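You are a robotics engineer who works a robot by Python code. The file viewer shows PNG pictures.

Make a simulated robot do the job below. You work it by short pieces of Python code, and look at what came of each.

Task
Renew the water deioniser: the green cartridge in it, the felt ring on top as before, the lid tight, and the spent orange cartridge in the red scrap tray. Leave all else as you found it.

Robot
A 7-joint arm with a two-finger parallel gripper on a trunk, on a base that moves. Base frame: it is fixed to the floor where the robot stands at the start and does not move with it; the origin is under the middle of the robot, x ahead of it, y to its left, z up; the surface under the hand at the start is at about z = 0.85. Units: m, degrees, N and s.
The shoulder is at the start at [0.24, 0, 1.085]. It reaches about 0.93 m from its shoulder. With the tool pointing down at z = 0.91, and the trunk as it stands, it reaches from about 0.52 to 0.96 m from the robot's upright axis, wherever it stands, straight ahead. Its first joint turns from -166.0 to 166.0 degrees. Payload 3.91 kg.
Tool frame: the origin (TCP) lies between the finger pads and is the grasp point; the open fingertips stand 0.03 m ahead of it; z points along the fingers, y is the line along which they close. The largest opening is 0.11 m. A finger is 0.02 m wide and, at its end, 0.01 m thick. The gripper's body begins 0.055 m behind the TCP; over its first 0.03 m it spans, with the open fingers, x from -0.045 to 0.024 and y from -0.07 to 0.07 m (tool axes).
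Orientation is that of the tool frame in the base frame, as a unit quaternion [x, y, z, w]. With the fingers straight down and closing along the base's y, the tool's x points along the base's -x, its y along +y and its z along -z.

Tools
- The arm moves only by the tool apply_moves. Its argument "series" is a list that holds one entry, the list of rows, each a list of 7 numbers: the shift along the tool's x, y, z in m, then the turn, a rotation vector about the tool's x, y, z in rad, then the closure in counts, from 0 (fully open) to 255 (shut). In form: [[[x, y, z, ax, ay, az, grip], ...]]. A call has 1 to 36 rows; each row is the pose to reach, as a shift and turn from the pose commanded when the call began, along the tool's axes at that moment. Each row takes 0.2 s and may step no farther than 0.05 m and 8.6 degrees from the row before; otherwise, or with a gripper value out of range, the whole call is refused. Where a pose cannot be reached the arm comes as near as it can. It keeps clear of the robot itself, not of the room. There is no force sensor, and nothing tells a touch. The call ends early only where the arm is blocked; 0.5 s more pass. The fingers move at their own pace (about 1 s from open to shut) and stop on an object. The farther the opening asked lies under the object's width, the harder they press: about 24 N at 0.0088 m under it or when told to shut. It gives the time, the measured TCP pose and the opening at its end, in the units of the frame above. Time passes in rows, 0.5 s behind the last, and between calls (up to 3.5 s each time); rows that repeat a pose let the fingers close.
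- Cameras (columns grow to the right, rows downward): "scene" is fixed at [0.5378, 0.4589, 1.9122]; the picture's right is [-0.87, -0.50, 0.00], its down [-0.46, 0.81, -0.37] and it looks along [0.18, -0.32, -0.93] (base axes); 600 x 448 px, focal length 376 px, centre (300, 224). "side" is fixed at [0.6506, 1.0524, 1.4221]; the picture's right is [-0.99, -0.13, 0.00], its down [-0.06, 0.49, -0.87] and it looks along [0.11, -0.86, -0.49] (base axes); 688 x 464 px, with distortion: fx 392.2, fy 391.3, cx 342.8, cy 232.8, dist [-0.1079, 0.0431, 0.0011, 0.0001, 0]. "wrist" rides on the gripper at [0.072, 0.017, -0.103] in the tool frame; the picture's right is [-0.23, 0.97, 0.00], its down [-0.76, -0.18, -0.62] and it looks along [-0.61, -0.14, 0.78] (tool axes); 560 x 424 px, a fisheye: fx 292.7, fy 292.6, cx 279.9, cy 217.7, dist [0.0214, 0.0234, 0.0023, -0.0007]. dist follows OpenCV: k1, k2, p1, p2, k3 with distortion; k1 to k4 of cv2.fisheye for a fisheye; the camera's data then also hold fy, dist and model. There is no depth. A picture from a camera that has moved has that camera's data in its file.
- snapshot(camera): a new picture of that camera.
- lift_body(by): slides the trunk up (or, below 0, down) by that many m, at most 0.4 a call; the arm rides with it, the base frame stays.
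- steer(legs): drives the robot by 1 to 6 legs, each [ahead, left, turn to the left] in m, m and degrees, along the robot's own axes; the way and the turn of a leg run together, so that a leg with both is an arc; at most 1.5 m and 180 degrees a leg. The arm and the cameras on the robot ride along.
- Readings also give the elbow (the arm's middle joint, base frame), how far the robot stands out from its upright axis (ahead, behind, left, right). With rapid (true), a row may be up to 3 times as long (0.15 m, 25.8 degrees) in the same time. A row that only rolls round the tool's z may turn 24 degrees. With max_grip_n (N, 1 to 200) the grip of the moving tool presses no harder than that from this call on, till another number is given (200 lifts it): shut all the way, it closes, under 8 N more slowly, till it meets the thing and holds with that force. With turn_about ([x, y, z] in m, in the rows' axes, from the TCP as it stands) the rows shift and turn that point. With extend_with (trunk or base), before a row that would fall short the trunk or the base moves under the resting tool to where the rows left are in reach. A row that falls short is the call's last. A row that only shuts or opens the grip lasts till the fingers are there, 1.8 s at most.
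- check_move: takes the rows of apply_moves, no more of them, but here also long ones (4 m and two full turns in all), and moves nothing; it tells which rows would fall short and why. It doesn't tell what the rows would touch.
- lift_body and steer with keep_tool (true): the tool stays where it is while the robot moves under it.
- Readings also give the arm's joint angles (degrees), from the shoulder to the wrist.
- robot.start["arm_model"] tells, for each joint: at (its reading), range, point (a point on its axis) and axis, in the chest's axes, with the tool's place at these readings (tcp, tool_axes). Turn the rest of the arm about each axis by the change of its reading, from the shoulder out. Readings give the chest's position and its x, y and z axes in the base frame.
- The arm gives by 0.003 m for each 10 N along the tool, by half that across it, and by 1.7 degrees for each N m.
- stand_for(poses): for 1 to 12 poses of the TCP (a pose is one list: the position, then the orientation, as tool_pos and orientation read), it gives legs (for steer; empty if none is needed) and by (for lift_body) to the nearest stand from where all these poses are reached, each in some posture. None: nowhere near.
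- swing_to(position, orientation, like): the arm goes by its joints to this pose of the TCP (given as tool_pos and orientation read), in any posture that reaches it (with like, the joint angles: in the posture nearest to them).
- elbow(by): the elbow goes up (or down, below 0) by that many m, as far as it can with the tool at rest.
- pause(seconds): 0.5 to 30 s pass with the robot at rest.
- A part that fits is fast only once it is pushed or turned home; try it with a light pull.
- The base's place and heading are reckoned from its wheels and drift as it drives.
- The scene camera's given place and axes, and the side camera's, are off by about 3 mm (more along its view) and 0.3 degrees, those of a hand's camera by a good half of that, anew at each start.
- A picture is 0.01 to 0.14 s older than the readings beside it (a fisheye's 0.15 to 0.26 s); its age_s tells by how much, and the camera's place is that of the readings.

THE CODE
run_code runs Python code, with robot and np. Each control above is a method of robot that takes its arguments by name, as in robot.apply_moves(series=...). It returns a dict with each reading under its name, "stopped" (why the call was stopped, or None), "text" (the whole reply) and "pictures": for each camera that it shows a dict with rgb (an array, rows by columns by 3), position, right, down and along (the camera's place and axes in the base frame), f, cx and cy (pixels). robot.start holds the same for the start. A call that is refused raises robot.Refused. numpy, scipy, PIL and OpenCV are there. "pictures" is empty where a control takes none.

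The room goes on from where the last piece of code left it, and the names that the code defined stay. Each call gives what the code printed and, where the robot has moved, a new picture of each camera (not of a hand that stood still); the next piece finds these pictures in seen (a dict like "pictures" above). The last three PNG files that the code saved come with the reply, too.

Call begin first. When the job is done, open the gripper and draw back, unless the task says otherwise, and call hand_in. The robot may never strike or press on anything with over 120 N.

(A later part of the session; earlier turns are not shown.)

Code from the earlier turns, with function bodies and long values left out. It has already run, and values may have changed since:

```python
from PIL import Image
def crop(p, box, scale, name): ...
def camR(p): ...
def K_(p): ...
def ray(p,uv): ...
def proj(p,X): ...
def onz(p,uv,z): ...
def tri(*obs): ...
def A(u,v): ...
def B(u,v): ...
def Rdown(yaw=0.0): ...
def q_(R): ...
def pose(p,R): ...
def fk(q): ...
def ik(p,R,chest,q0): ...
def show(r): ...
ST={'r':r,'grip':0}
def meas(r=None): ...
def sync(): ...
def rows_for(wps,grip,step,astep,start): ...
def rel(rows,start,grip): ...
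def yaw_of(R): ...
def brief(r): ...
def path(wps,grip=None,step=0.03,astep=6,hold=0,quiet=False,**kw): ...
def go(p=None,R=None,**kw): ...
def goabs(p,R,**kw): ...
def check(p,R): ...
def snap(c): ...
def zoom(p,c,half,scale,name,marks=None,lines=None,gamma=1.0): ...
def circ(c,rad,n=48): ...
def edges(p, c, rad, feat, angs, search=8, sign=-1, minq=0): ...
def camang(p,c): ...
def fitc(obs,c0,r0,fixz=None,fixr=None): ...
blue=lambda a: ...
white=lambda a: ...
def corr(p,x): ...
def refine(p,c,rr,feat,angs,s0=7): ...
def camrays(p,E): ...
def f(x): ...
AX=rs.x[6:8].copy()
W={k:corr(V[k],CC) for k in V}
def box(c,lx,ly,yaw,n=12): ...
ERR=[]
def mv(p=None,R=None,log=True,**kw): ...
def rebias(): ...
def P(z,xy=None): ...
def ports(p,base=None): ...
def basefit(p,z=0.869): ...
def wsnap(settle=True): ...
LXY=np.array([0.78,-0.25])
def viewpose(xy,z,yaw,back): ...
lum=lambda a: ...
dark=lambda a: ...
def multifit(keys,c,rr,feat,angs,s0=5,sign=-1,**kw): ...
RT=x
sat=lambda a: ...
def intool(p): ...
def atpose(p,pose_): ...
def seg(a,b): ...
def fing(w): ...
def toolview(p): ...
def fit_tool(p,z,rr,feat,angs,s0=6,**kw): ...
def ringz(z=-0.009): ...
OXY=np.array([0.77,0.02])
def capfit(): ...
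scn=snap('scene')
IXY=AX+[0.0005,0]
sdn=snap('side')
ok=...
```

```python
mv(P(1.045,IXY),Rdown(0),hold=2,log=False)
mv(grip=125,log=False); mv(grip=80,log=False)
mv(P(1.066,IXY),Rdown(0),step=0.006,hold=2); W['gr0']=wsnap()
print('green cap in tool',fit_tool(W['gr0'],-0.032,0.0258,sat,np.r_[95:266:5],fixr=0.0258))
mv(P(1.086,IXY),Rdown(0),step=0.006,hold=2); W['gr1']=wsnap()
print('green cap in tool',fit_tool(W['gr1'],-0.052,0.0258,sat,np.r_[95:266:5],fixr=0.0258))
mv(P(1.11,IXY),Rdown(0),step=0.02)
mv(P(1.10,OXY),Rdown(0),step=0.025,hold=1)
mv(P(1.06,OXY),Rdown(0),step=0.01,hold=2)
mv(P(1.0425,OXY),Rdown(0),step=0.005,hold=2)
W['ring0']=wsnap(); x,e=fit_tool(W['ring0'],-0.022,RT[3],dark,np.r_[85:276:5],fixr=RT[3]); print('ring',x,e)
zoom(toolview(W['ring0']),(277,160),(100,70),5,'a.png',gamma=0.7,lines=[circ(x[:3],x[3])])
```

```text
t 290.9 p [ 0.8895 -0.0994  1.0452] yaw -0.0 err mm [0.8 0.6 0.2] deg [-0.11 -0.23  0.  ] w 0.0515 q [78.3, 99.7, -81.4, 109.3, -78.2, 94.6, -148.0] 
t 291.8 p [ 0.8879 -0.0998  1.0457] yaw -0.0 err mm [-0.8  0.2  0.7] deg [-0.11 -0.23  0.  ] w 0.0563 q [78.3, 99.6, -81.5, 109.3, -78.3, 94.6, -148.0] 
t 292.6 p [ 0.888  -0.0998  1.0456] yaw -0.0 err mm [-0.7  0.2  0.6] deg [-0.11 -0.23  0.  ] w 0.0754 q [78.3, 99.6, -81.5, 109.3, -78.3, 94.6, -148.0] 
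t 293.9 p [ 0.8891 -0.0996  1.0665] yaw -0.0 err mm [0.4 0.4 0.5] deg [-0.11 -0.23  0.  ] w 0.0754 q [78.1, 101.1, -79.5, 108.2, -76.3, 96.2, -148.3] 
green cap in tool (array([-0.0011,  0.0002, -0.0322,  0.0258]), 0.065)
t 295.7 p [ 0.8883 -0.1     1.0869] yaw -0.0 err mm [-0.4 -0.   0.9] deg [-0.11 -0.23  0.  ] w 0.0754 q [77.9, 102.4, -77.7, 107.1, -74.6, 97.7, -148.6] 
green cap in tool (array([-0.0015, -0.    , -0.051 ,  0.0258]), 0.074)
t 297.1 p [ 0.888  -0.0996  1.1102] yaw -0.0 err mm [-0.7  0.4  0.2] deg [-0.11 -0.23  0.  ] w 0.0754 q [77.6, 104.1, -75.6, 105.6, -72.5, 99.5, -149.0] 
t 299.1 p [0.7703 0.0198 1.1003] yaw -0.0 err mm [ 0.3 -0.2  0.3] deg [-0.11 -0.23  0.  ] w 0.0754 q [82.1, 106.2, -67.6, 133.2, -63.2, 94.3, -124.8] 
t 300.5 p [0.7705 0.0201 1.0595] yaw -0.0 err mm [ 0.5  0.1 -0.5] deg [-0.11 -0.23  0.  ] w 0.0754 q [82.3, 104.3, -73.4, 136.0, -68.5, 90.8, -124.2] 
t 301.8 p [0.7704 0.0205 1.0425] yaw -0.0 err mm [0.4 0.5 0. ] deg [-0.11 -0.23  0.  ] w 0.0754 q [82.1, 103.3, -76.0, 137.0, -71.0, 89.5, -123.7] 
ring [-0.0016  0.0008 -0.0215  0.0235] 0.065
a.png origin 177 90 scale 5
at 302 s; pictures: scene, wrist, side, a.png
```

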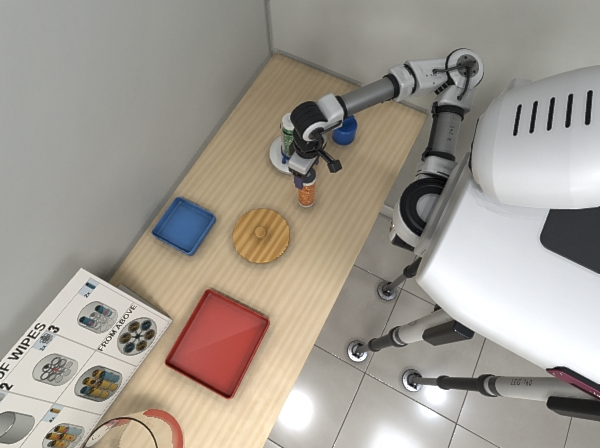

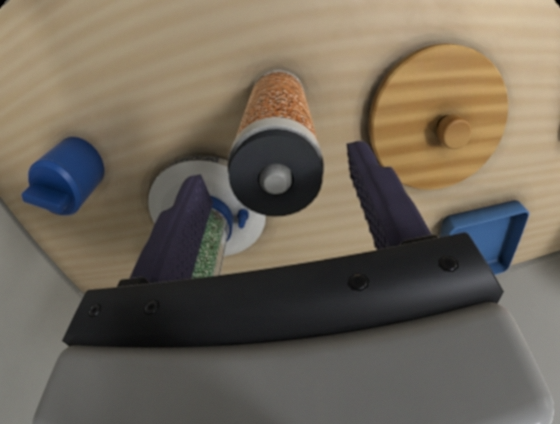

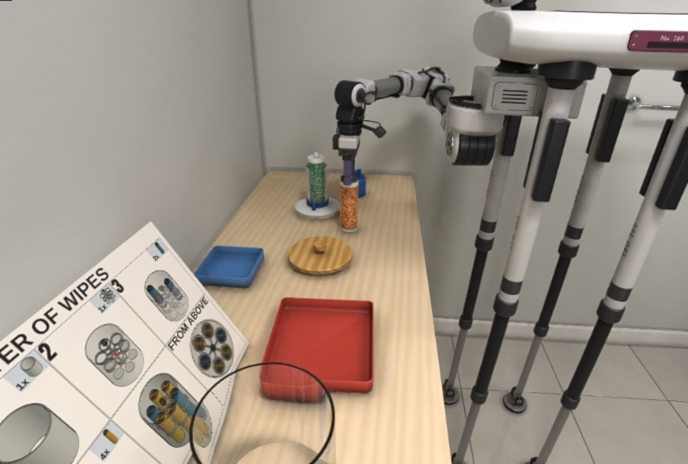

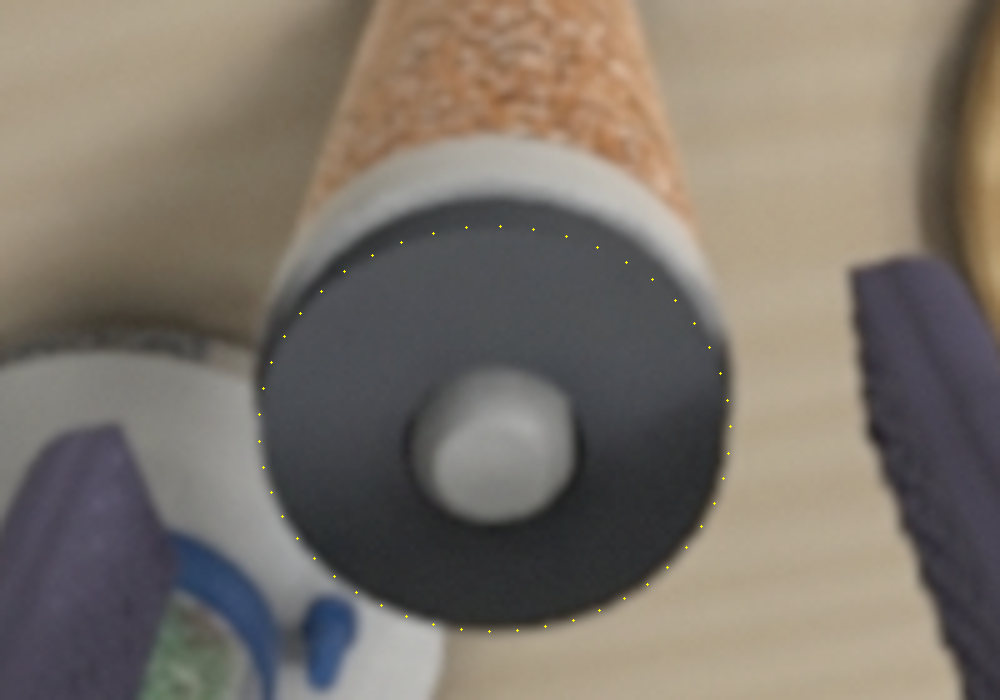

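```python
mv(P(1.0435,OXY+[-0.0005,0.0002]),Rdown(0),hold=2,log=False)
mv(grip=125,log=False); mv(grip=138,log=False); mv(grip=158,log=False); ST['r']=robot.pause(seconds=1.0)
W['ring1']=wsnap(); x,e=fit_tool(W['ring1'],-0.0225,RT[3],dark,np.r_[110:251:5],s0=4,fixr=RT[3]); print('ring',x,e,ST['r']['width'])
zoom(toolview(W['ring1']),(277,160),(100,70),5,'a.png',gamma=0.7,lines=[circ(x[:3],x[3])])
```

```text
t 303.0 p [0.7696 0.0184 1.0436] yaw -0.0 err mm [ 0.1 -1.8  0.1] deg [-0.11 -0.23  0.  ] w 0.0754 q [82.1, 103.3, -75.8, 137.0, -70.8, 89.6, -123.7] 
t 303.8 p [0.7696 0.0184 1.0436] yaw -0.0 err mm [ 0.1 -1.8  0.1] deg [-0.11 -0.23  0.  ] w 0.0564 q [82.1, 103.3, -75.8, 137.0, -70.8, 89.6, -123.7] 
t 304.4 p [0.7696 0.0184 1.0436] yaw -0.0 err mm [ 0.1 -1.8  0.1] deg [-0.11 -0.23  0.  ] w 0.0502 q [82.1, 103.3, -75.8, 137.0, -70.8, 89.6, -123.7] 
t 305.0 p [0.7696 0.0184 1.0436] yaw -0.0 err mm [ 0.1 -1.8  0.1] deg [-0.11 -0.23  0.  ] w 0.0472 q [82.1, 103.3, -75.8, 137.0, -70.9, 89.6, -123.7] 
ring [-0.0003  0.0002 -0.0241  0.0235] 0.006 0.0472
a.png origin 177 90 scale 5
at 307 s; pictures: scene, wrist, side, a.png
```

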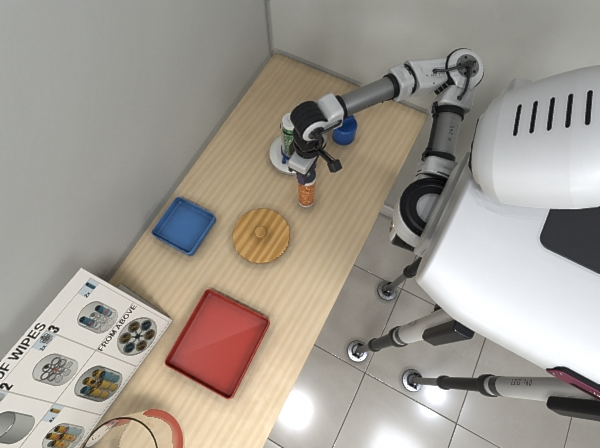

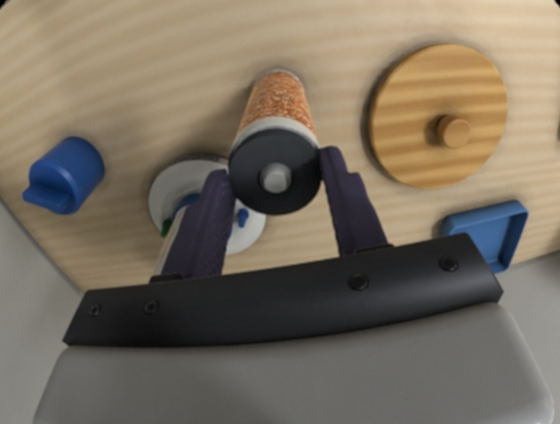

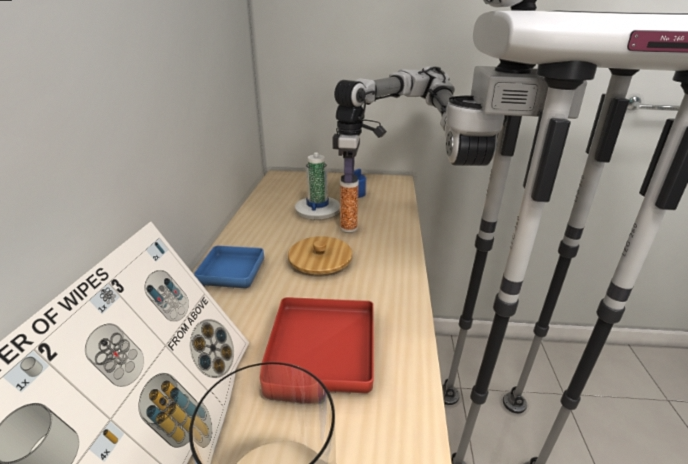

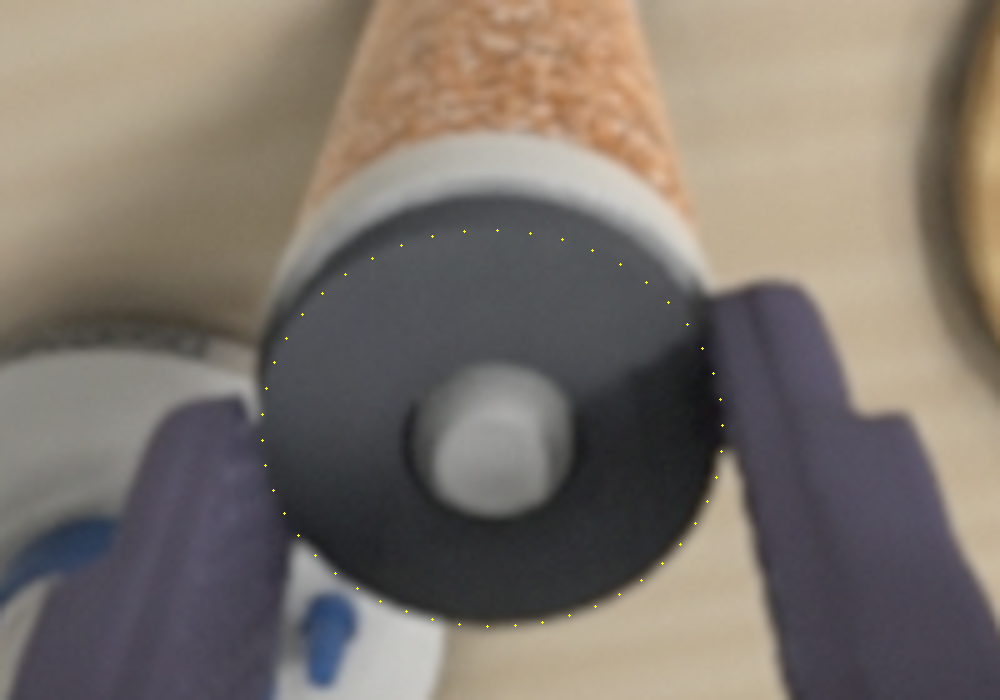

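```python
OX2=OXY+[-0.0005,0.0002]
mv(P(1.051,OX2),Rdown(0),step=0.002,hold=2,log=False); W['ring2']=wsnap()
mv(P(1.07,OX2),Rdown(0),step=0.004,hold=2,log=False); W['ring3']=wsnap()
for k in ['ring2','ring3']: print(fit_tool(W[k],-0.0225,RT[3],dark,np.r_[110:251:5],s0=4,fixr=RT[3]))
Image.fromarray(np.hstack([zoom(toolview(W[k]),(277,150),(70,80),5,None,gamma=0.7,lines=[circ(x[:3],x[3])]) for k in ['ring2','ring3']])).save('a.png')
```

```text
t 307.8 p [0.7683 0.0194 1.0518] yaw -0.0 err mm [-1.2 -0.8  0.8] deg [-0.11 -0.23  0.  ] w 0.0472 q [82.2, 103.7, -74.6, 136.7, -69.7, 90.2, -123.8] 
t 309.8 p [0.7692 0.0194 1.0688] yaw -0.0 err mm [-0.3 -0.8 -1.2] deg [-0.11 -0.23  0.  ] w 0.0472 q [82.4, 104.6, -71.8, 135.4, -67.1, 91.8, -124.4] 
(array([-0.0002,  0.0002, -0.0242,  0.0235]), 0.06)
(array([-0.0013,  0.0003, -0.0229,  0.0235]), 0.065)
at 310 s; pictures: scene, wrist, side, a.png
```

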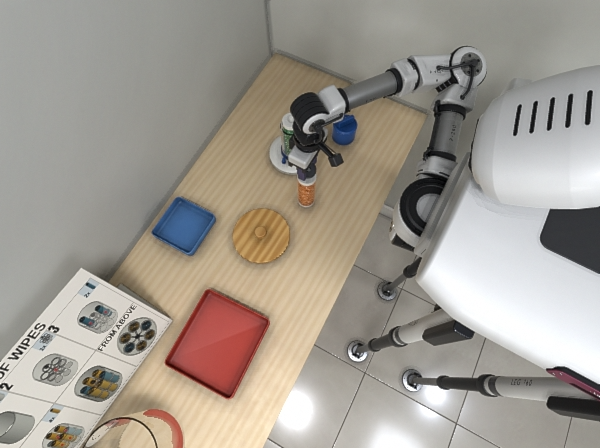

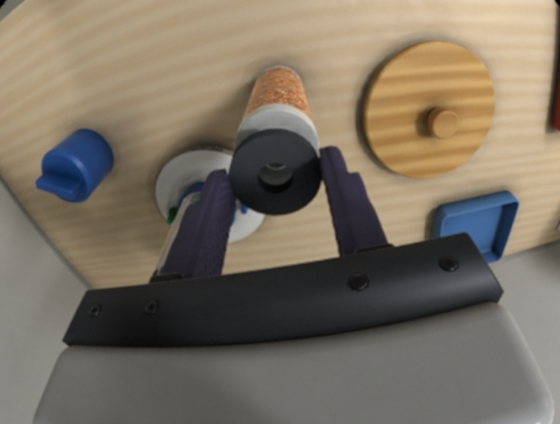

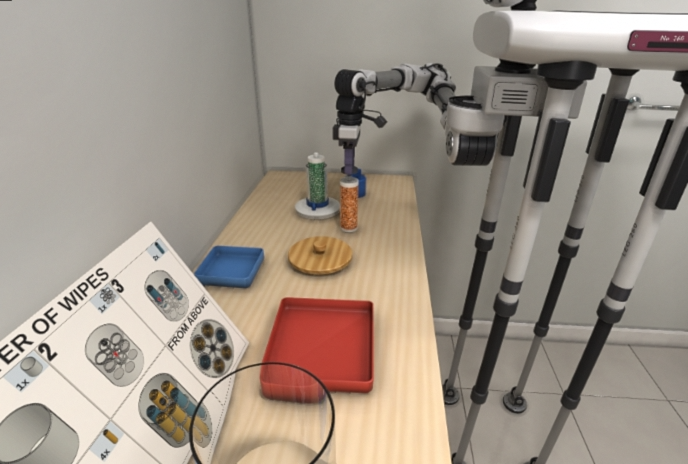

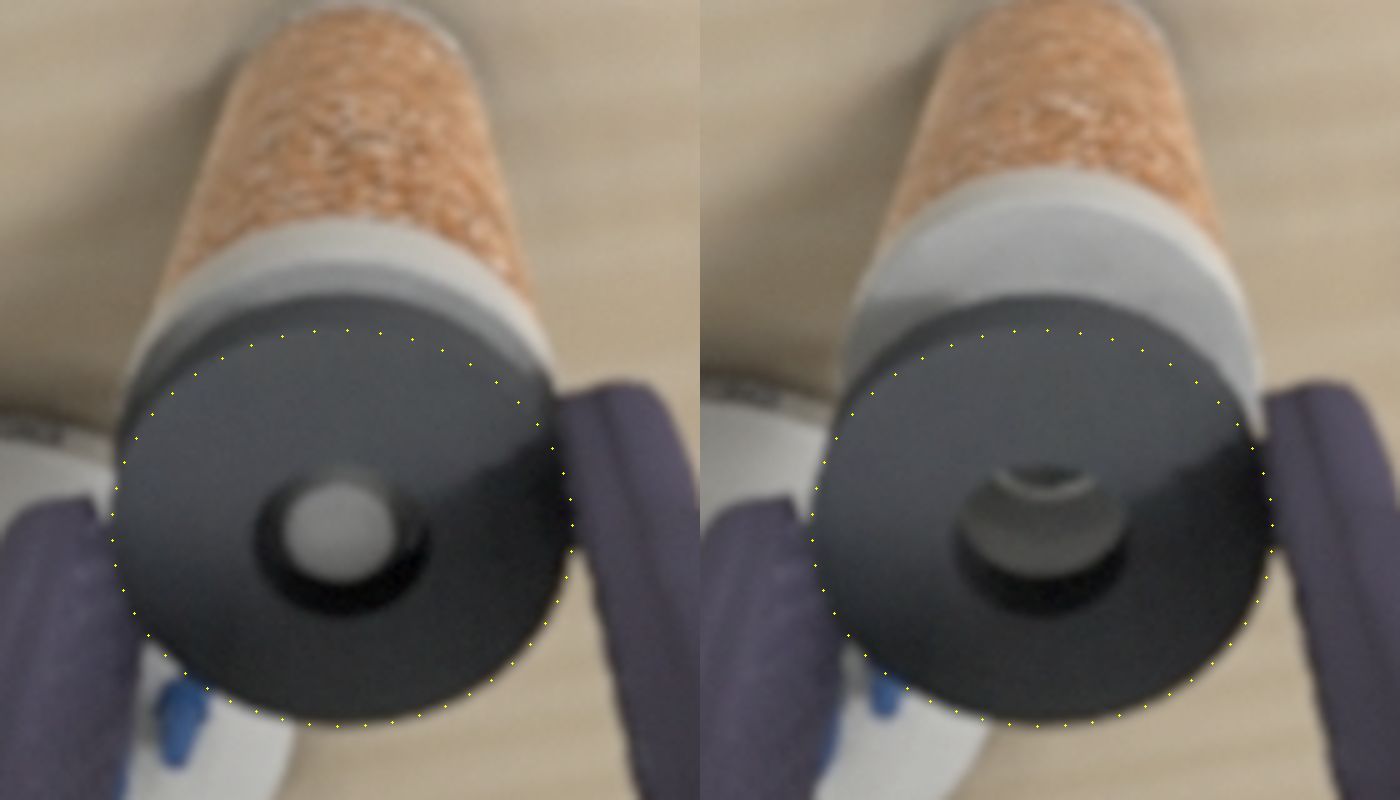

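```python
mv(P(1.11,OX2),Rdown(0),step=0.015)
mv(P(1.11,IXY),Rdown(0),step=0.015,hold=1)
mv(P(1.0935,IXY),Rdown(0),step=0.005,hold=2); W['ring4']=wsnap()
Ls=[circ(x[:3],x[3]),circ(np.array([-0.0012,0.0003,-0.0595]),0.0258)]
Image.fromarray(np.hstack([zoom(toolview(W[k]),(277,150),(70,80),5,None,gamma=0.7,lines=Ls) for k in ['ring3','ring4']])).save('a.png')
```

```text
t 311.3 p [0.7688 0.0198 1.1099] yaw -0.0 err mm [-0.7 -0.4 -0.1] deg [-0.11 -0.23  0.  ] w 0.0472 q [82.5, 107.1, -66.4, 132.6, -61.7, 94.6, -125.3] 
t 314.0 p [ 0.8887 -0.1005  1.1103] yaw -0.0 err mm [-0.  -0.5  0.3] deg [-0.11 -0.23  0.  ] w 0.0472 q [77.7, 104.5, -75.8, 105.4, -72.1, 99.2, -149.2] 
t 315.3 p [ 0.8902 -0.0998  1.0947] yaw -0.0 err mm [1.5 0.2 1.2] deg [-0.11 -0.23  0.  ] w 0.0472 q [77.9, 103.3, -77.2, 106.6, -73.6, 98.0, -148.9]
at 316 s; pictures: scene, wrist, side, a.png
```

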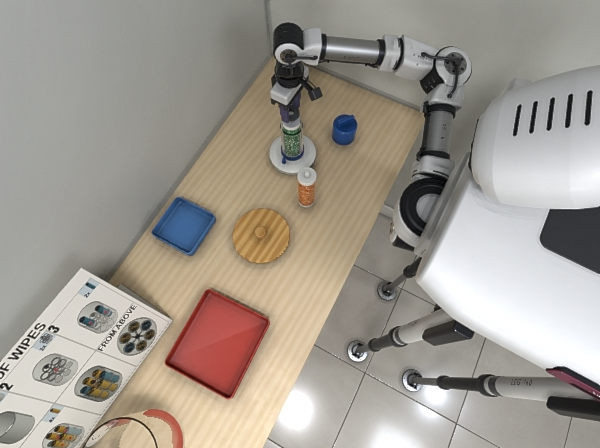

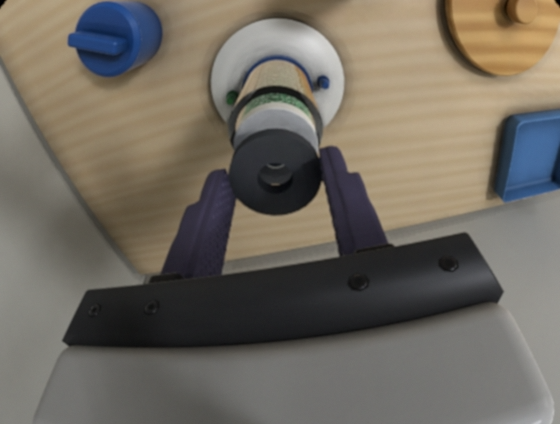

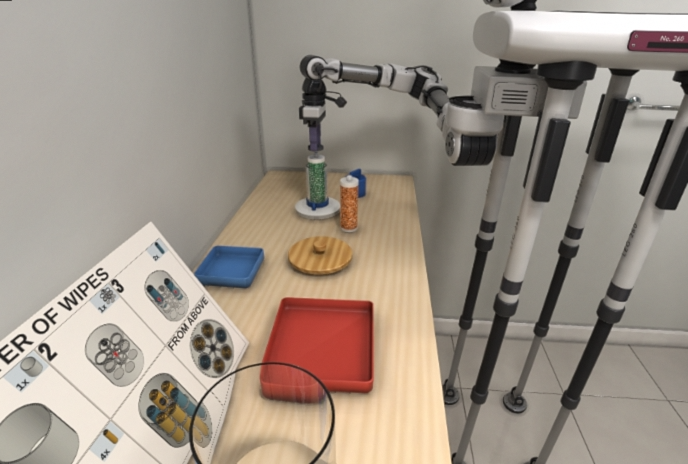

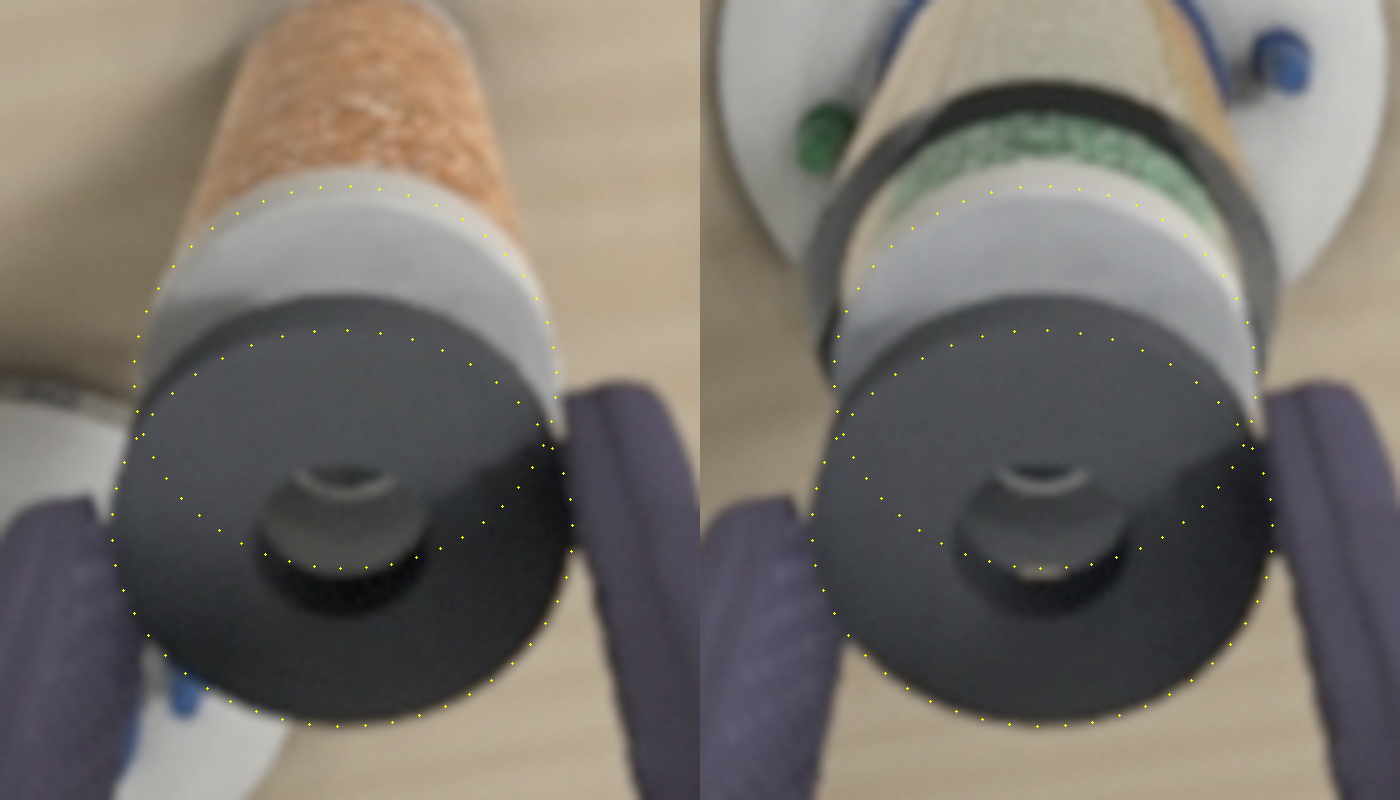

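```python
mv(P(1.083),Rdown(0),step=0.003,hold=2,log=False)
mv(P(1.0745),Rdown(0),step=0.002,hold=2,log=False); W['ring5']=wsnap()
mv(P(1.069),Rdown(0),step=0.002,hold=2,log=False)
mv(P(1.0665),Rdown(0),step=0.002,hold=2,log=False); W['ring6']=wsnap()
Image.fromarray(np.hstack([zoom(toolview(W[k]),(277,160),(60,70),4,None,gamma=0.7,lines=Ls[:1]) for k in ['ring1','ring5','ring6']])).save('a.png')
```

```text
t 317.1 p [ 0.8876 -0.099   1.0834] yaw -0.0 err mm [-0.6  1.   0.4] deg [-0.11 -0.23  0.  ] w 0.0472 q [78.2, 102.5, -78.1, 107.4, -74.5, 97.2, -148.7] 
t 318.6 p [ 0.8887 -0.1002  1.0746] yaw -0.0 err mm [ 0.5 -0.2  0.1] deg [-0.11 -0.23  0.  ] w 0.0472 q [78.2, 101.9, -78.8, 107.9, -75.3, 96.6, -148.5] 
t 320.2 p [ 0.8875 -0.1     1.0697] yaw -0.0 err mm [-0.7 -0.   0.7] deg [-0.11 -0.23  0.  ] w 0.0472 q [78.3, 101.6, -79.3, 108.1, -75.8, 96.2, -148.4] 
t 321.1 p [ 0.8881 -0.1001  1.0677] yaw -0.0 err mm [-0.1 -0.1  1.2] deg [-0.11 -0.23  0.  ] w 0.0472 q [78.3, 101.4, -79.5, 108.2, -76.0, 96.1, -148.4]
at 322 s; pictures: scene, wrist, side, a.png
```

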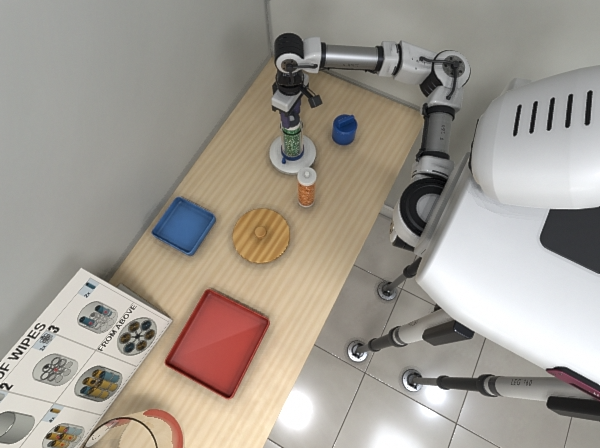

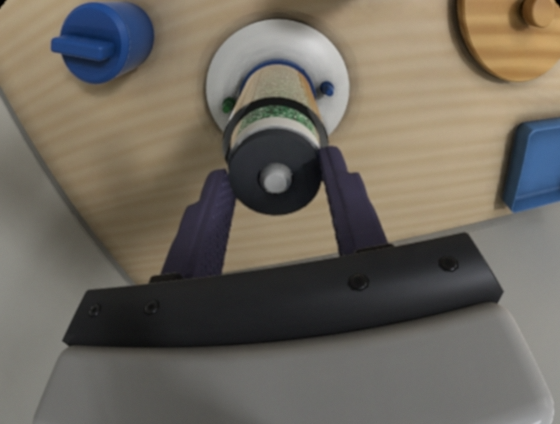

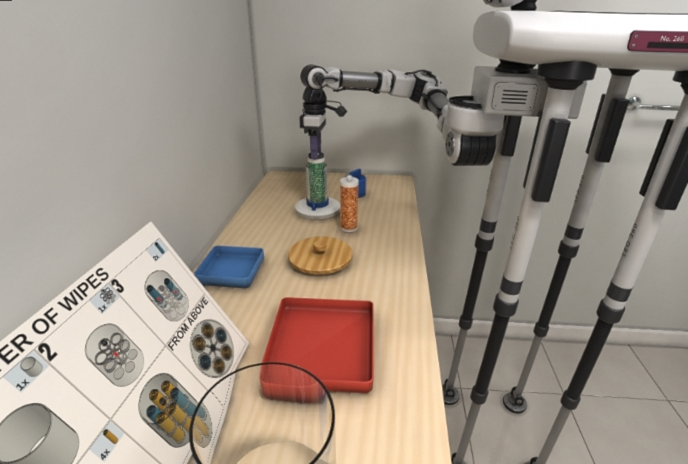

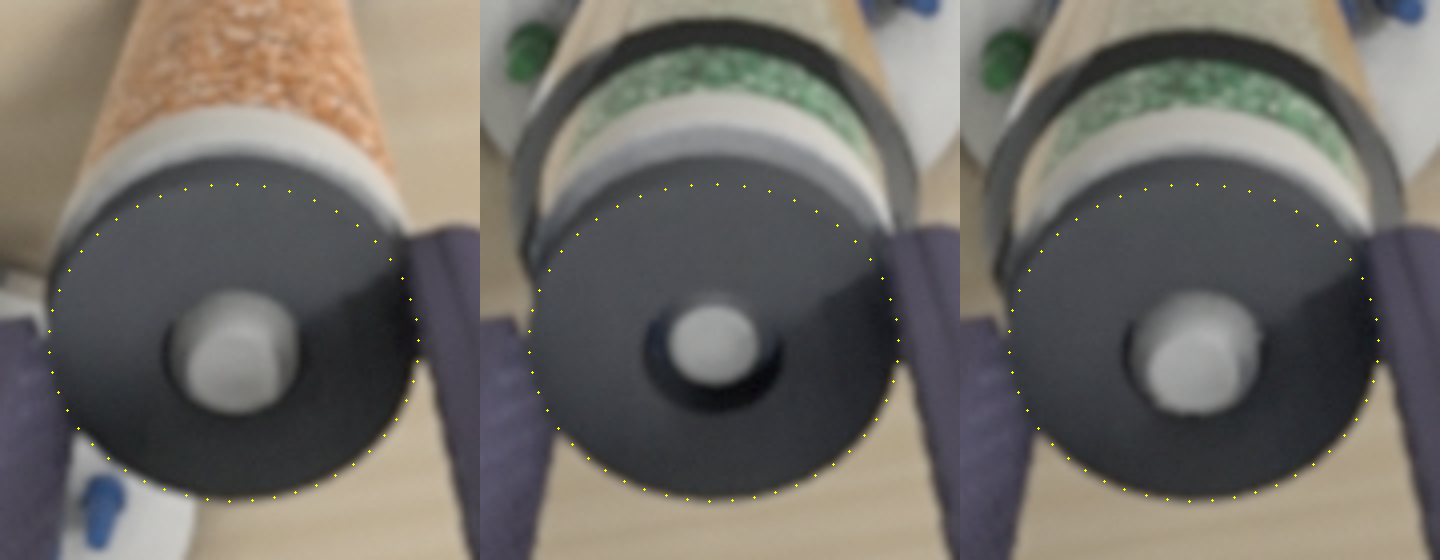

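```python
mv(grip=135,log=False); mv(grip=60,log=False)
mv(P(1.09),Rdown(0),step=0.006)
mv(np.array([0.85,-0.10,1.09]),Rdown(0),step=0.02,hold=2,grip=0); W['r1b']=wsnap()
print(multifit(['r1b'],P(1.044),0.0235,dark,np.r_[85:276:5],fixr=0.0235)[:2])
Image.fromarray(np.hstack([zoom(W[k],(290,170),(70,80),5,None,gamma=0.7) for k in ['r1','r1b']])).save('a.png')
mv(P(1.12,np.array([0.84,-0.14])),Rdown(-10),step=0.03)
mv(P(1.10,LXY),Rdown(-34),step=0.03)
mv(P(0.97,LXY),Rdown(-34),step=0.02,hold=2); W['lidt2']=wsnap()
for k in ['lidt1','lidt2']: print(fit_tool(W[k],-0.057,0.0385,blue,np.r_[75:150:4,210:286:4],fixr=0.0385))
print(ST['r']['elbow'])
```

```text
t 322.4 p [ 0.8883 -0.1002  1.0664] yaw -0.0 err mm [ 0.1 -0.2 -0.1] deg [-0.11 -0.23  0.  ] w 0.0522 q [78.3, 101.3, -79.6, 108.3, -76.1, 96.0, -148.4] 
t 323.2 p [ 0.8884 -0.1002  1.0664] yaw -0.0 err mm [ 0.2 -0.2 -0.1] deg [-0.11 -0.23  0.  ] w 0.0842 q [78.3, 101.3, -79.6, 108.3, -76.1, 96.0, -148.4] 
t 324.3 p [ 0.8884 -0.1001  1.091 ] yaw -0.0 err mm [ 0.2 -0.1  1. ] deg [-0.11 -0.23  0.  ] w 0.0842 q [78.1, 103.0, -77.3, 106.9, -74.0, 97.9, -148.8] 
t 325.3 p [ 0.851  -0.1001  1.09  ] yaw -0.0 err mm [ 1.  -0.1  0. ] deg [-0.11 -0.23  0.  ] w 0.11 q [83.6, 102.5, -75.2, 113.8, -72.7, 97.9, -147.1] 
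(array([ 0.8864, -0.1007,  1.045 ,  0.0235]), 0.011)
t 326.7 p [ 0.8407 -0.1403  1.12  ] yaw -10.0 err mm [ 0.7 -0.3  0. ] deg [ 0.09 -0.24  0.02] w 0.11 q [87.5, 104.4, -72.9, 109.6, -70.5, 100.4, -144.0] 
t 328.1 p [ 0.7821 -0.2516  1.1001] yaw -33.7 err mm [ 2.1 -1.6  0.1] deg [-0.   -0.    0.28] w 0.11 q [101.3, 102.6, -75.6, 106.9, -73.5, 99.6, -137.7] 
t 330.0 p [ 0.7807 -0.2503  0.9702] yaw -33.7 err mm [ 0.7 -0.3  0.2] deg [-0.   -0.    0.28] w 0.11 q [102.0, 93.5, -88.3, 112.3, -86.1, 90.2, -136.1] 
(array([-0.0015,  0.0002, -0.0577,  0.0385]), 0.068)
(array([-0.0024,  0.0002, -0.0577,  0.0385]), 0.066)
[0.4205, -0.2815, 1.1711]
at 331 s; pictures: scene, wrist, side, a.png
```

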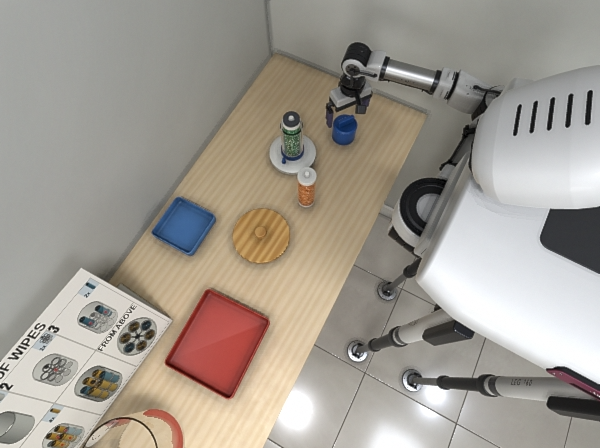

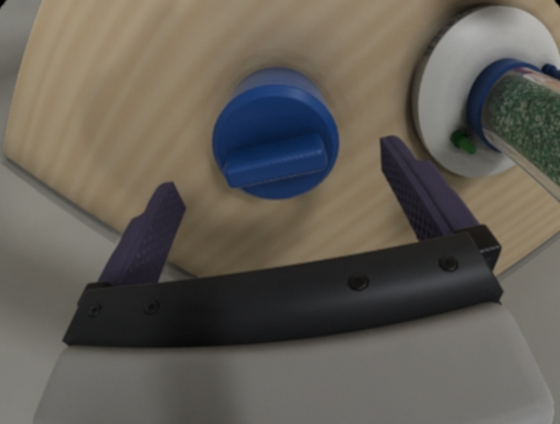

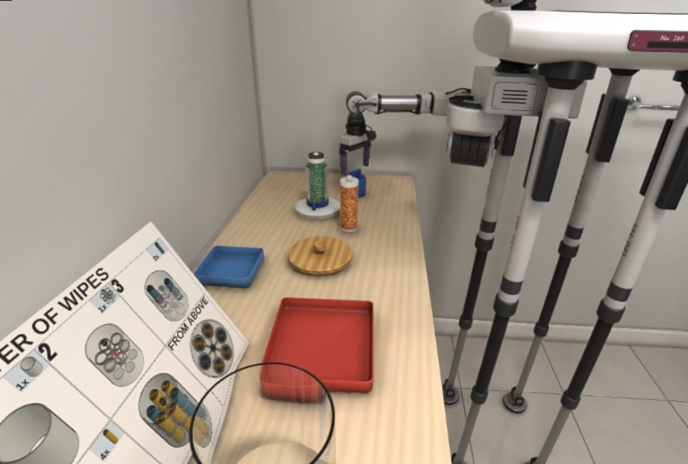

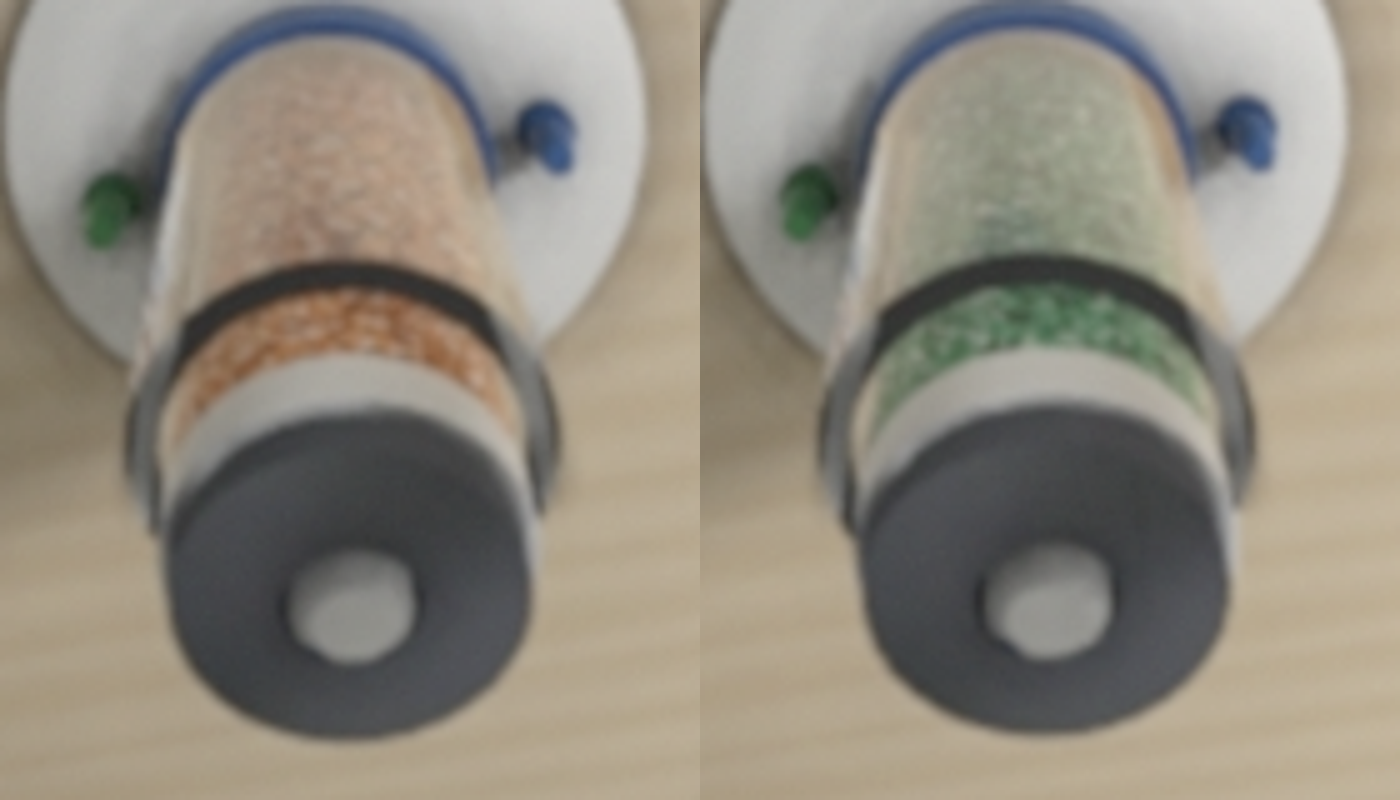

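```python
LX2=LXY+0.0009*Rdown(-34)[:2,0]
mv(P(0.93,LX2),Rdown(-34),step=0.012)
mv(P(0.9005,LX2),Rdown(-34),step=0.006,hold=2)
mv(grip=60,log=False); mv(grip=255,log=False); ST['r']=robot.pause(seconds=1.0)
mv(P(0.92,LX2),Rdown(-34),step=0.005,hold=2); W['lidh']=wsnap()
mv(P(1.135,LX2),Rdown(-34),step=0.025)
mv(P(1.135),Rdown(-4),step=0.02,hold=2); W['lidup2']=wsnap()
Ls=[circ(np.array([-0.001,0,0.013]),0.0385),circ(np.array([-0.001,0,-0.048]),0.0385)]
Image.fromarray(np.hstack([zoom(toolview(W[k]),(277,140),(100,130),3,None,gamma=0.7,lines=Ls) for k in ['lidup','lidup2']])).save('a.png')
```

```text
t 331.8 p [ 0.7802 -0.2494  0.9303] yaw -33.7 err mm [0.9 0.1 0.3] deg [-0.   -0.    0.28] w 0.11 q [102.0, 90.9, -92.5, 112.6, -90.1, 87.4, -135.9] 
t 333.3 p [ 0.7805 -0.2502  0.9006] yaw -33.7 err mm [ 1.2 -0.7  0.1] deg [-0.   -0.    0.28] w 0.11 q [101.8, 89.0, -95.6, 112.3, -93.1, 85.2, -135.8] 
t 334.1 p [ 0.7804 -0.2501  0.9007] yaw -34.0 err mm [ 1.1 -0.6  0.2] deg [-0.   -0.    0.03] w 0.0841 q [101.8, 89.0, -95.6, 112.3, -93.1, 85.1, -135.5] 
t 335.4 p [ 0.7804 -0.2502  0.9006] yaw -34.0 err mm [ 1.1 -0.7  0.1] deg [-0.   -0.    0.03] w 0.0777 q [101.8, 89.0, -95.6, 112.3, -93.1, 85.1, -135.5] 
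t 337.7 p [ 0.7796 -0.2506  0.9203] yaw -34.0 err mm [ 0.3 -1.1  0.3] deg [-0.   -0.    0.03] w 0.0777 q [102.0, 90.4, -93.7, 112.5, -91.0, 86.4, -135.6] 
t 340.5 p [ 0.7808 -0.25    1.1361] yaw -34.0 err mm [ 1.5 -0.5  1.1] deg [-0.   -0.    0.03] w 0.0777 q [100.8, 105.6, -73.0, 104.4, -70.3, 101.9, -138.1] 
t 343.1 p [ 0.8878 -0.1016  1.1356] yaw -3.8 err mm [-0.4 -1.6  0.6] deg [ 0.22 -0.35  0.22] w 0.0777 q [77.6, 106.3, -73.8, 103.6, -70.0, 100.9, -145.9]
at 344 s; pictures: scene, wrist, side, a.png
```

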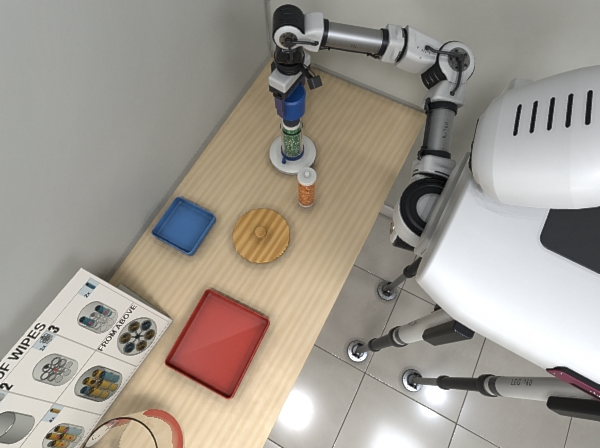

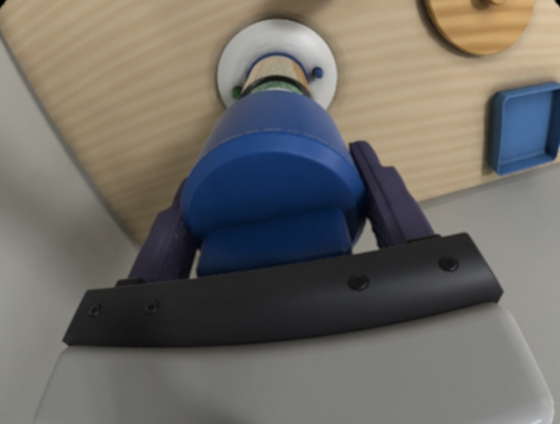

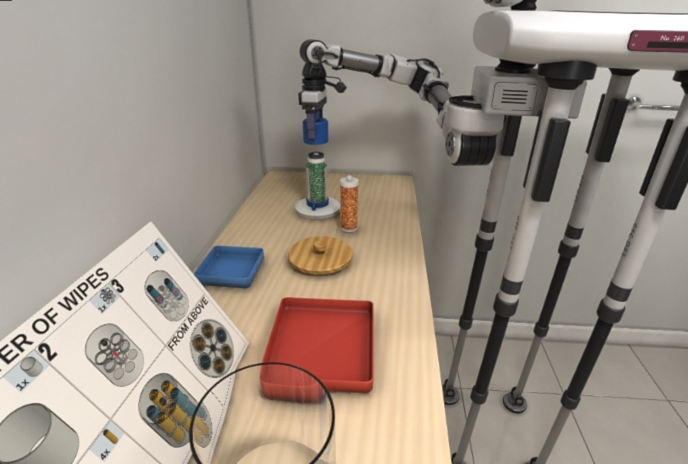

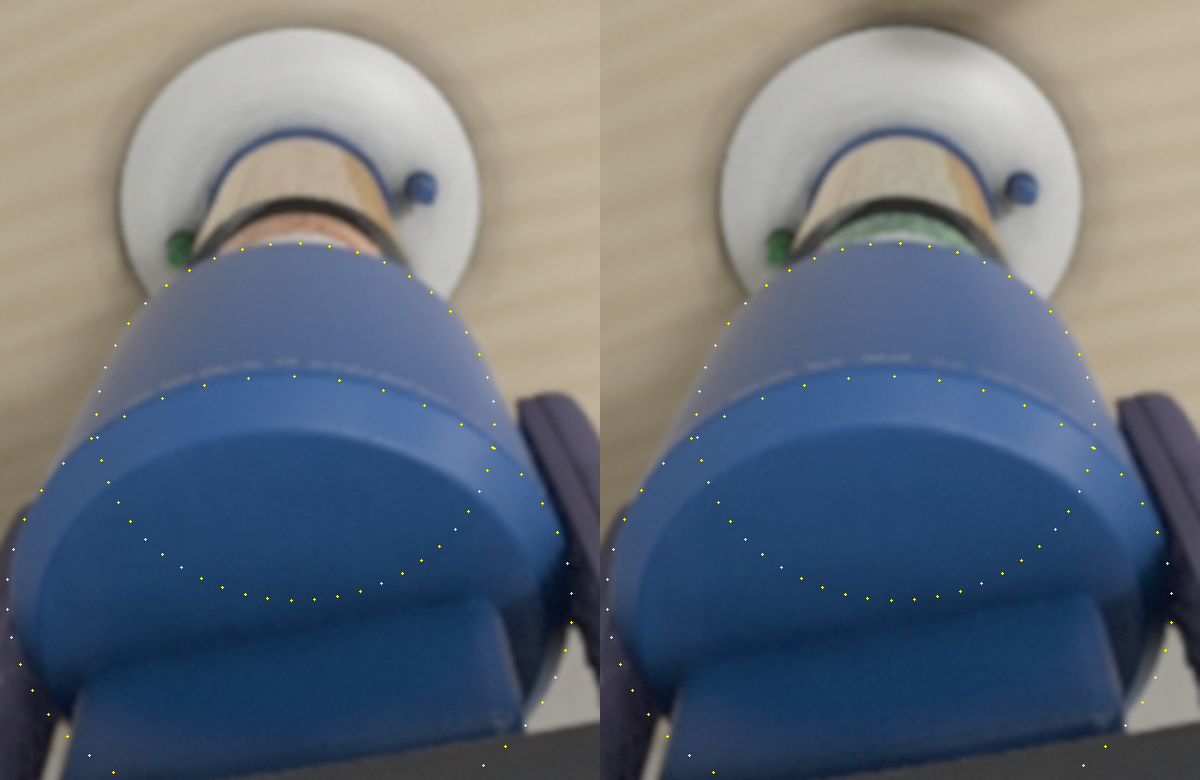

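```python
for z in [1.10,1.085,1.07,1.062,1.058,1.055,1.053,1.051,1.049,1.047]:
    r=mv(P(z),Rdown(-4),step=0.003,hold=2,log=False)
    if r['stopped'] or r['tool_pos'][2]-z>0.0028: break
W['lidon']=wsnap(); print(basefit(W['lidon']))
```

```text
t 346.4 p [ 0.8882 -0.0993  1.101 ] yaw -4.0 err mm [-0.   0.7  1. ] deg [ 0.11 -0.23 -0.01] w 0.0777 q [78.1, 104.6, -77.1, 106.1, -72.3, 97.6, -145.4] 
t 347.9 p [ 0.8883 -0.1002  1.0852] yaw -3.8 err mm [ 0.1 -0.2  0.2] deg [ 0.11 -0.23  0.22] w 0.0777 q [78.3, 103.4, -78.4, 107.1, -73.7, 96.5, -145.1] 
t 349.6 p [ 0.8893 -0.0997  1.0716] yaw -3.8 err mm [1.1 0.3 1.6] deg [ 0.22 -0.24  0.22] w 0.0777 q [78.4, 102.4, -79.7, 108.0, -75.0, 95.4, -144.8] 
t 350.7 p [ 0.888  -0.101   1.0616] yaw -3.8 err mm [-0.2 -1.  -0.4] deg [ 0.22 -0.24  0.22] w 0.0777 q [78.6, 101.7, -80.5, 108.5, -75.8, 94.8, -144.7] 
t 351.6 p [ 0.8887 -0.1004  1.0587] yaw -3.8 err mm [ 0.5 -0.4  0.7] deg [ 0.22 -0.24  0.22] w 0.0777 q [78.6, 101.5, -80.8, 108.7, -76.1, 94.6, -144.7] 
t 352.3 p [ 0.8878 -0.1011  1.0557] yaw -3.8 err mm [-0.4 -1.1  0.7] deg [ 0.22 -0.24  0.22] w 0.0777 q [78.6, 101.2, -81.2, 108.9, -76.5, 94.3, -144.6] 
t 353.0 p [ 0.8881 -0.1005  1.0539] yaw -3.8 err mm [-0.1 -0.5  0.9] deg [ 0.22 -0.24  0.22] w 0.0777 q [78.6, 101.2, -81.3, 108.9, -76.6, 94.2, -144.6] 
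t 353.8 p [ 0.8886 -0.1008  1.0515] yaw -3.9 err mm [ 0.4 -0.8  0.5] deg [ 0.11 -0.    0.1 ] w 0.0777 q [78.5, 101.0, -81.6, 108.9, -76.9, 94.1, -144.5] 
t 354.5 p [ 0.8886 -0.1008  1.0515] yaw -3.9 err mm [ 0.4 -0.8  2.5] deg [ 0.11 -0.    0.1 ] w 0.0777 q [78.4, 101.0, -81.6, 108.8, -76.9, 94.1, -144.5] 
t 355.2 p [ 0.8886 -0.1008  1.0515] yaw -3.9 err mm [ 0.4 -0.8  4.5] deg [ 0.11 -0.    0.1 ] w 0.0777 q [78.4, 101.0, -81.7, 108.8, -76.9, 94.1, -144.5] 
(array([ 0.8877, -0.1005,  0.869 ,  0.0748]), 0.0749469221065363)
at 356 s; pictures: scene, wrist, side
```

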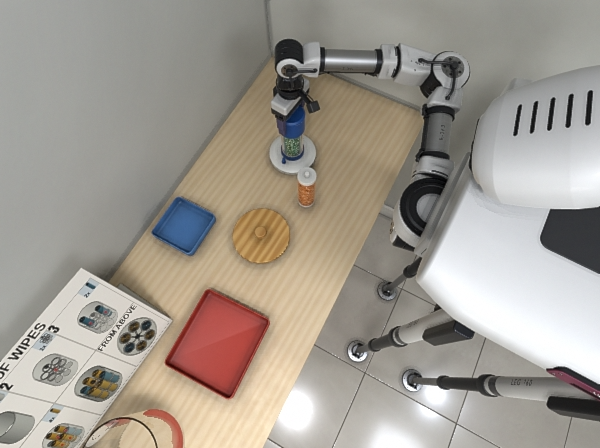

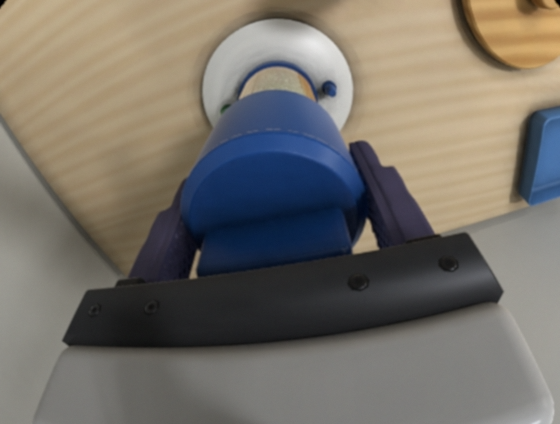

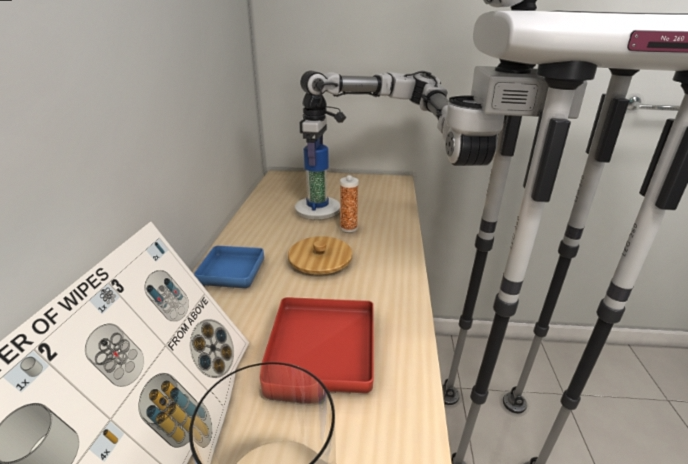

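```python
zs0=1.0512
mv(P(zs0-0.002),Rdown(-4),hold=1,log=False)
def stroke(zstart,total0,ys,bias=0.002,y0=-4,astep=5,tol=2.0):
    for y in ys:
        a=y0-y; z=zstart-0.003*a/360
        r=mv(P(z-bias),Rdown(y),astep=astep,hold=2,log=False)
        lag=(yaw_of(meas()[1])-y+180)%360-180
        print('    total',total0+a,'height over thread mm',round((r['tool_pos'][2]-z)*1000,1),'lag',round(lag,1))
        if r['stopped'] or lag>tol: return False
    return True
stroke(zs0,0,range(-34,-275,-30))
W['s1']=wsnap(); print(ports(W['s1']),basefit(W['s1']))
```

```text
t 356.2 p [ 0.8886 -0.1008  1.0515] yaw -3.9 err mm [ 0.4 -0.8  2.3] deg [ 0.11 -0.    0.1 ] w 0.0777 q [78.4, 101.0, -81.6, 108.8, -76.9, 94.1, -144.5] 
t 357.9 p [ 0.8886 -0.101   1.0512] yaw -34.1 err mm [ 0.4 -1.   2.3] deg [-0.14 -0.08 -0.08] w 0.0777 q [78.8, 103.3, -83.2, 108.9, -75.3, 91.9, -115.0] 
    total 30 height over thread mm 0.3 lag -0.1
t 359.6 p [ 0.8884 -0.1011  1.051 ] yaw -63.8 err mm [ 0.2 -1.1  2.3] deg [-0.06 -0.1   0.24] w 0.0777 q [79.0, 105.9, -85.1, 108.9, -73.5, 89.4, -85.7] 
    total 60 height over thread mm 0.3 lag 0.2
t 361.3 p [ 0.8889 -0.1018  1.0503] yaw -93.7 err mm [ 0.7 -1.8  1.9] deg [-0.08 -0.08  0.27] w 0.0777 q [79.2, 108.7, -87.1, 108.9, -71.5, 86.7, -56.7] 
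    total 90 height over thread mm -0.1 lag 0.3
t 363.0 p [ 0.8887 -0.1017  1.0501] yaw -123.9 err mm [ 0.5 -1.7  1.9] deg [-0.   -0.    0.05] w 0.0777 q [79.2, 109.0, -87.5, 109.0, -71.3, 86.2, -26.5] 
    total 120 height over thread mm -0.1 lag 0.1
t 364.7 p [ 0.8885 -0.1015  1.0498] yaw -154.0 err mm [ 0.3 -1.5  1.9] deg [-0.11 -0.03  0.02] w 0.0777 q [79.2, 108.9, -87.4, 109.0, -71.3, 86.4, 3.6] 
    total 150 height over thread mm -0.1 lag 0.0
t 366.4 p [ 0.8885 -0.1008  1.0489] yaw 176.3 err mm [ 0.3 -0.8  1.2] deg [-0.11  0.12  0.33] w 0.0777 q [79.1, 108.5, -87.3, 109.0, -71.7, 86.6, 33.4] 
    total 180 height over thread mm -0.8 lag 0.3
t 368.1 p [ 0.8886 -0.1006  1.0486] yaw 146.2 err mm [ 0.4 -0.6  1.1] deg [-0.   -0.    0.17] w 0.0777 q [79.2, 108.2, -87.2, 109.0, -71.8, 86.8, 63.5] 
    total 210 height over thread mm -0.9 lag 0.2
t 369.8 p [ 0.8887 -0.1005  1.0484] yaw 116.1 err mm [ 0.5 -0.5  1.2] deg [0.16 0.04 0.15] w 0.0777 q [79.1, 107.9, -87.1, 109.0, -72.0, 86.9, 93.7] 
    total 240 height over thread mm -0.8 lag 0.1
t 371.5 p [ 0.8882 -0.1005  1.0495] yaw 85.9 err mm [-0.  -0.5  2.6] deg [ 0.24 -0.09 -0.05] w 0.0777 q [79.1, 108.1, -86.8, 108.9, -71.8, 87.1, 123.7] 
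    total 270 height over thread mm 0.6 lag -0.1
[(array([ 0.8848, -0.1502,  0.89  ]), -94.0)] (array([ 0.8882, -0.0999,  0.869 ,  0.0747]), 0.09534325119957276)
at 372 s; pictures: scene, wrist, side
```

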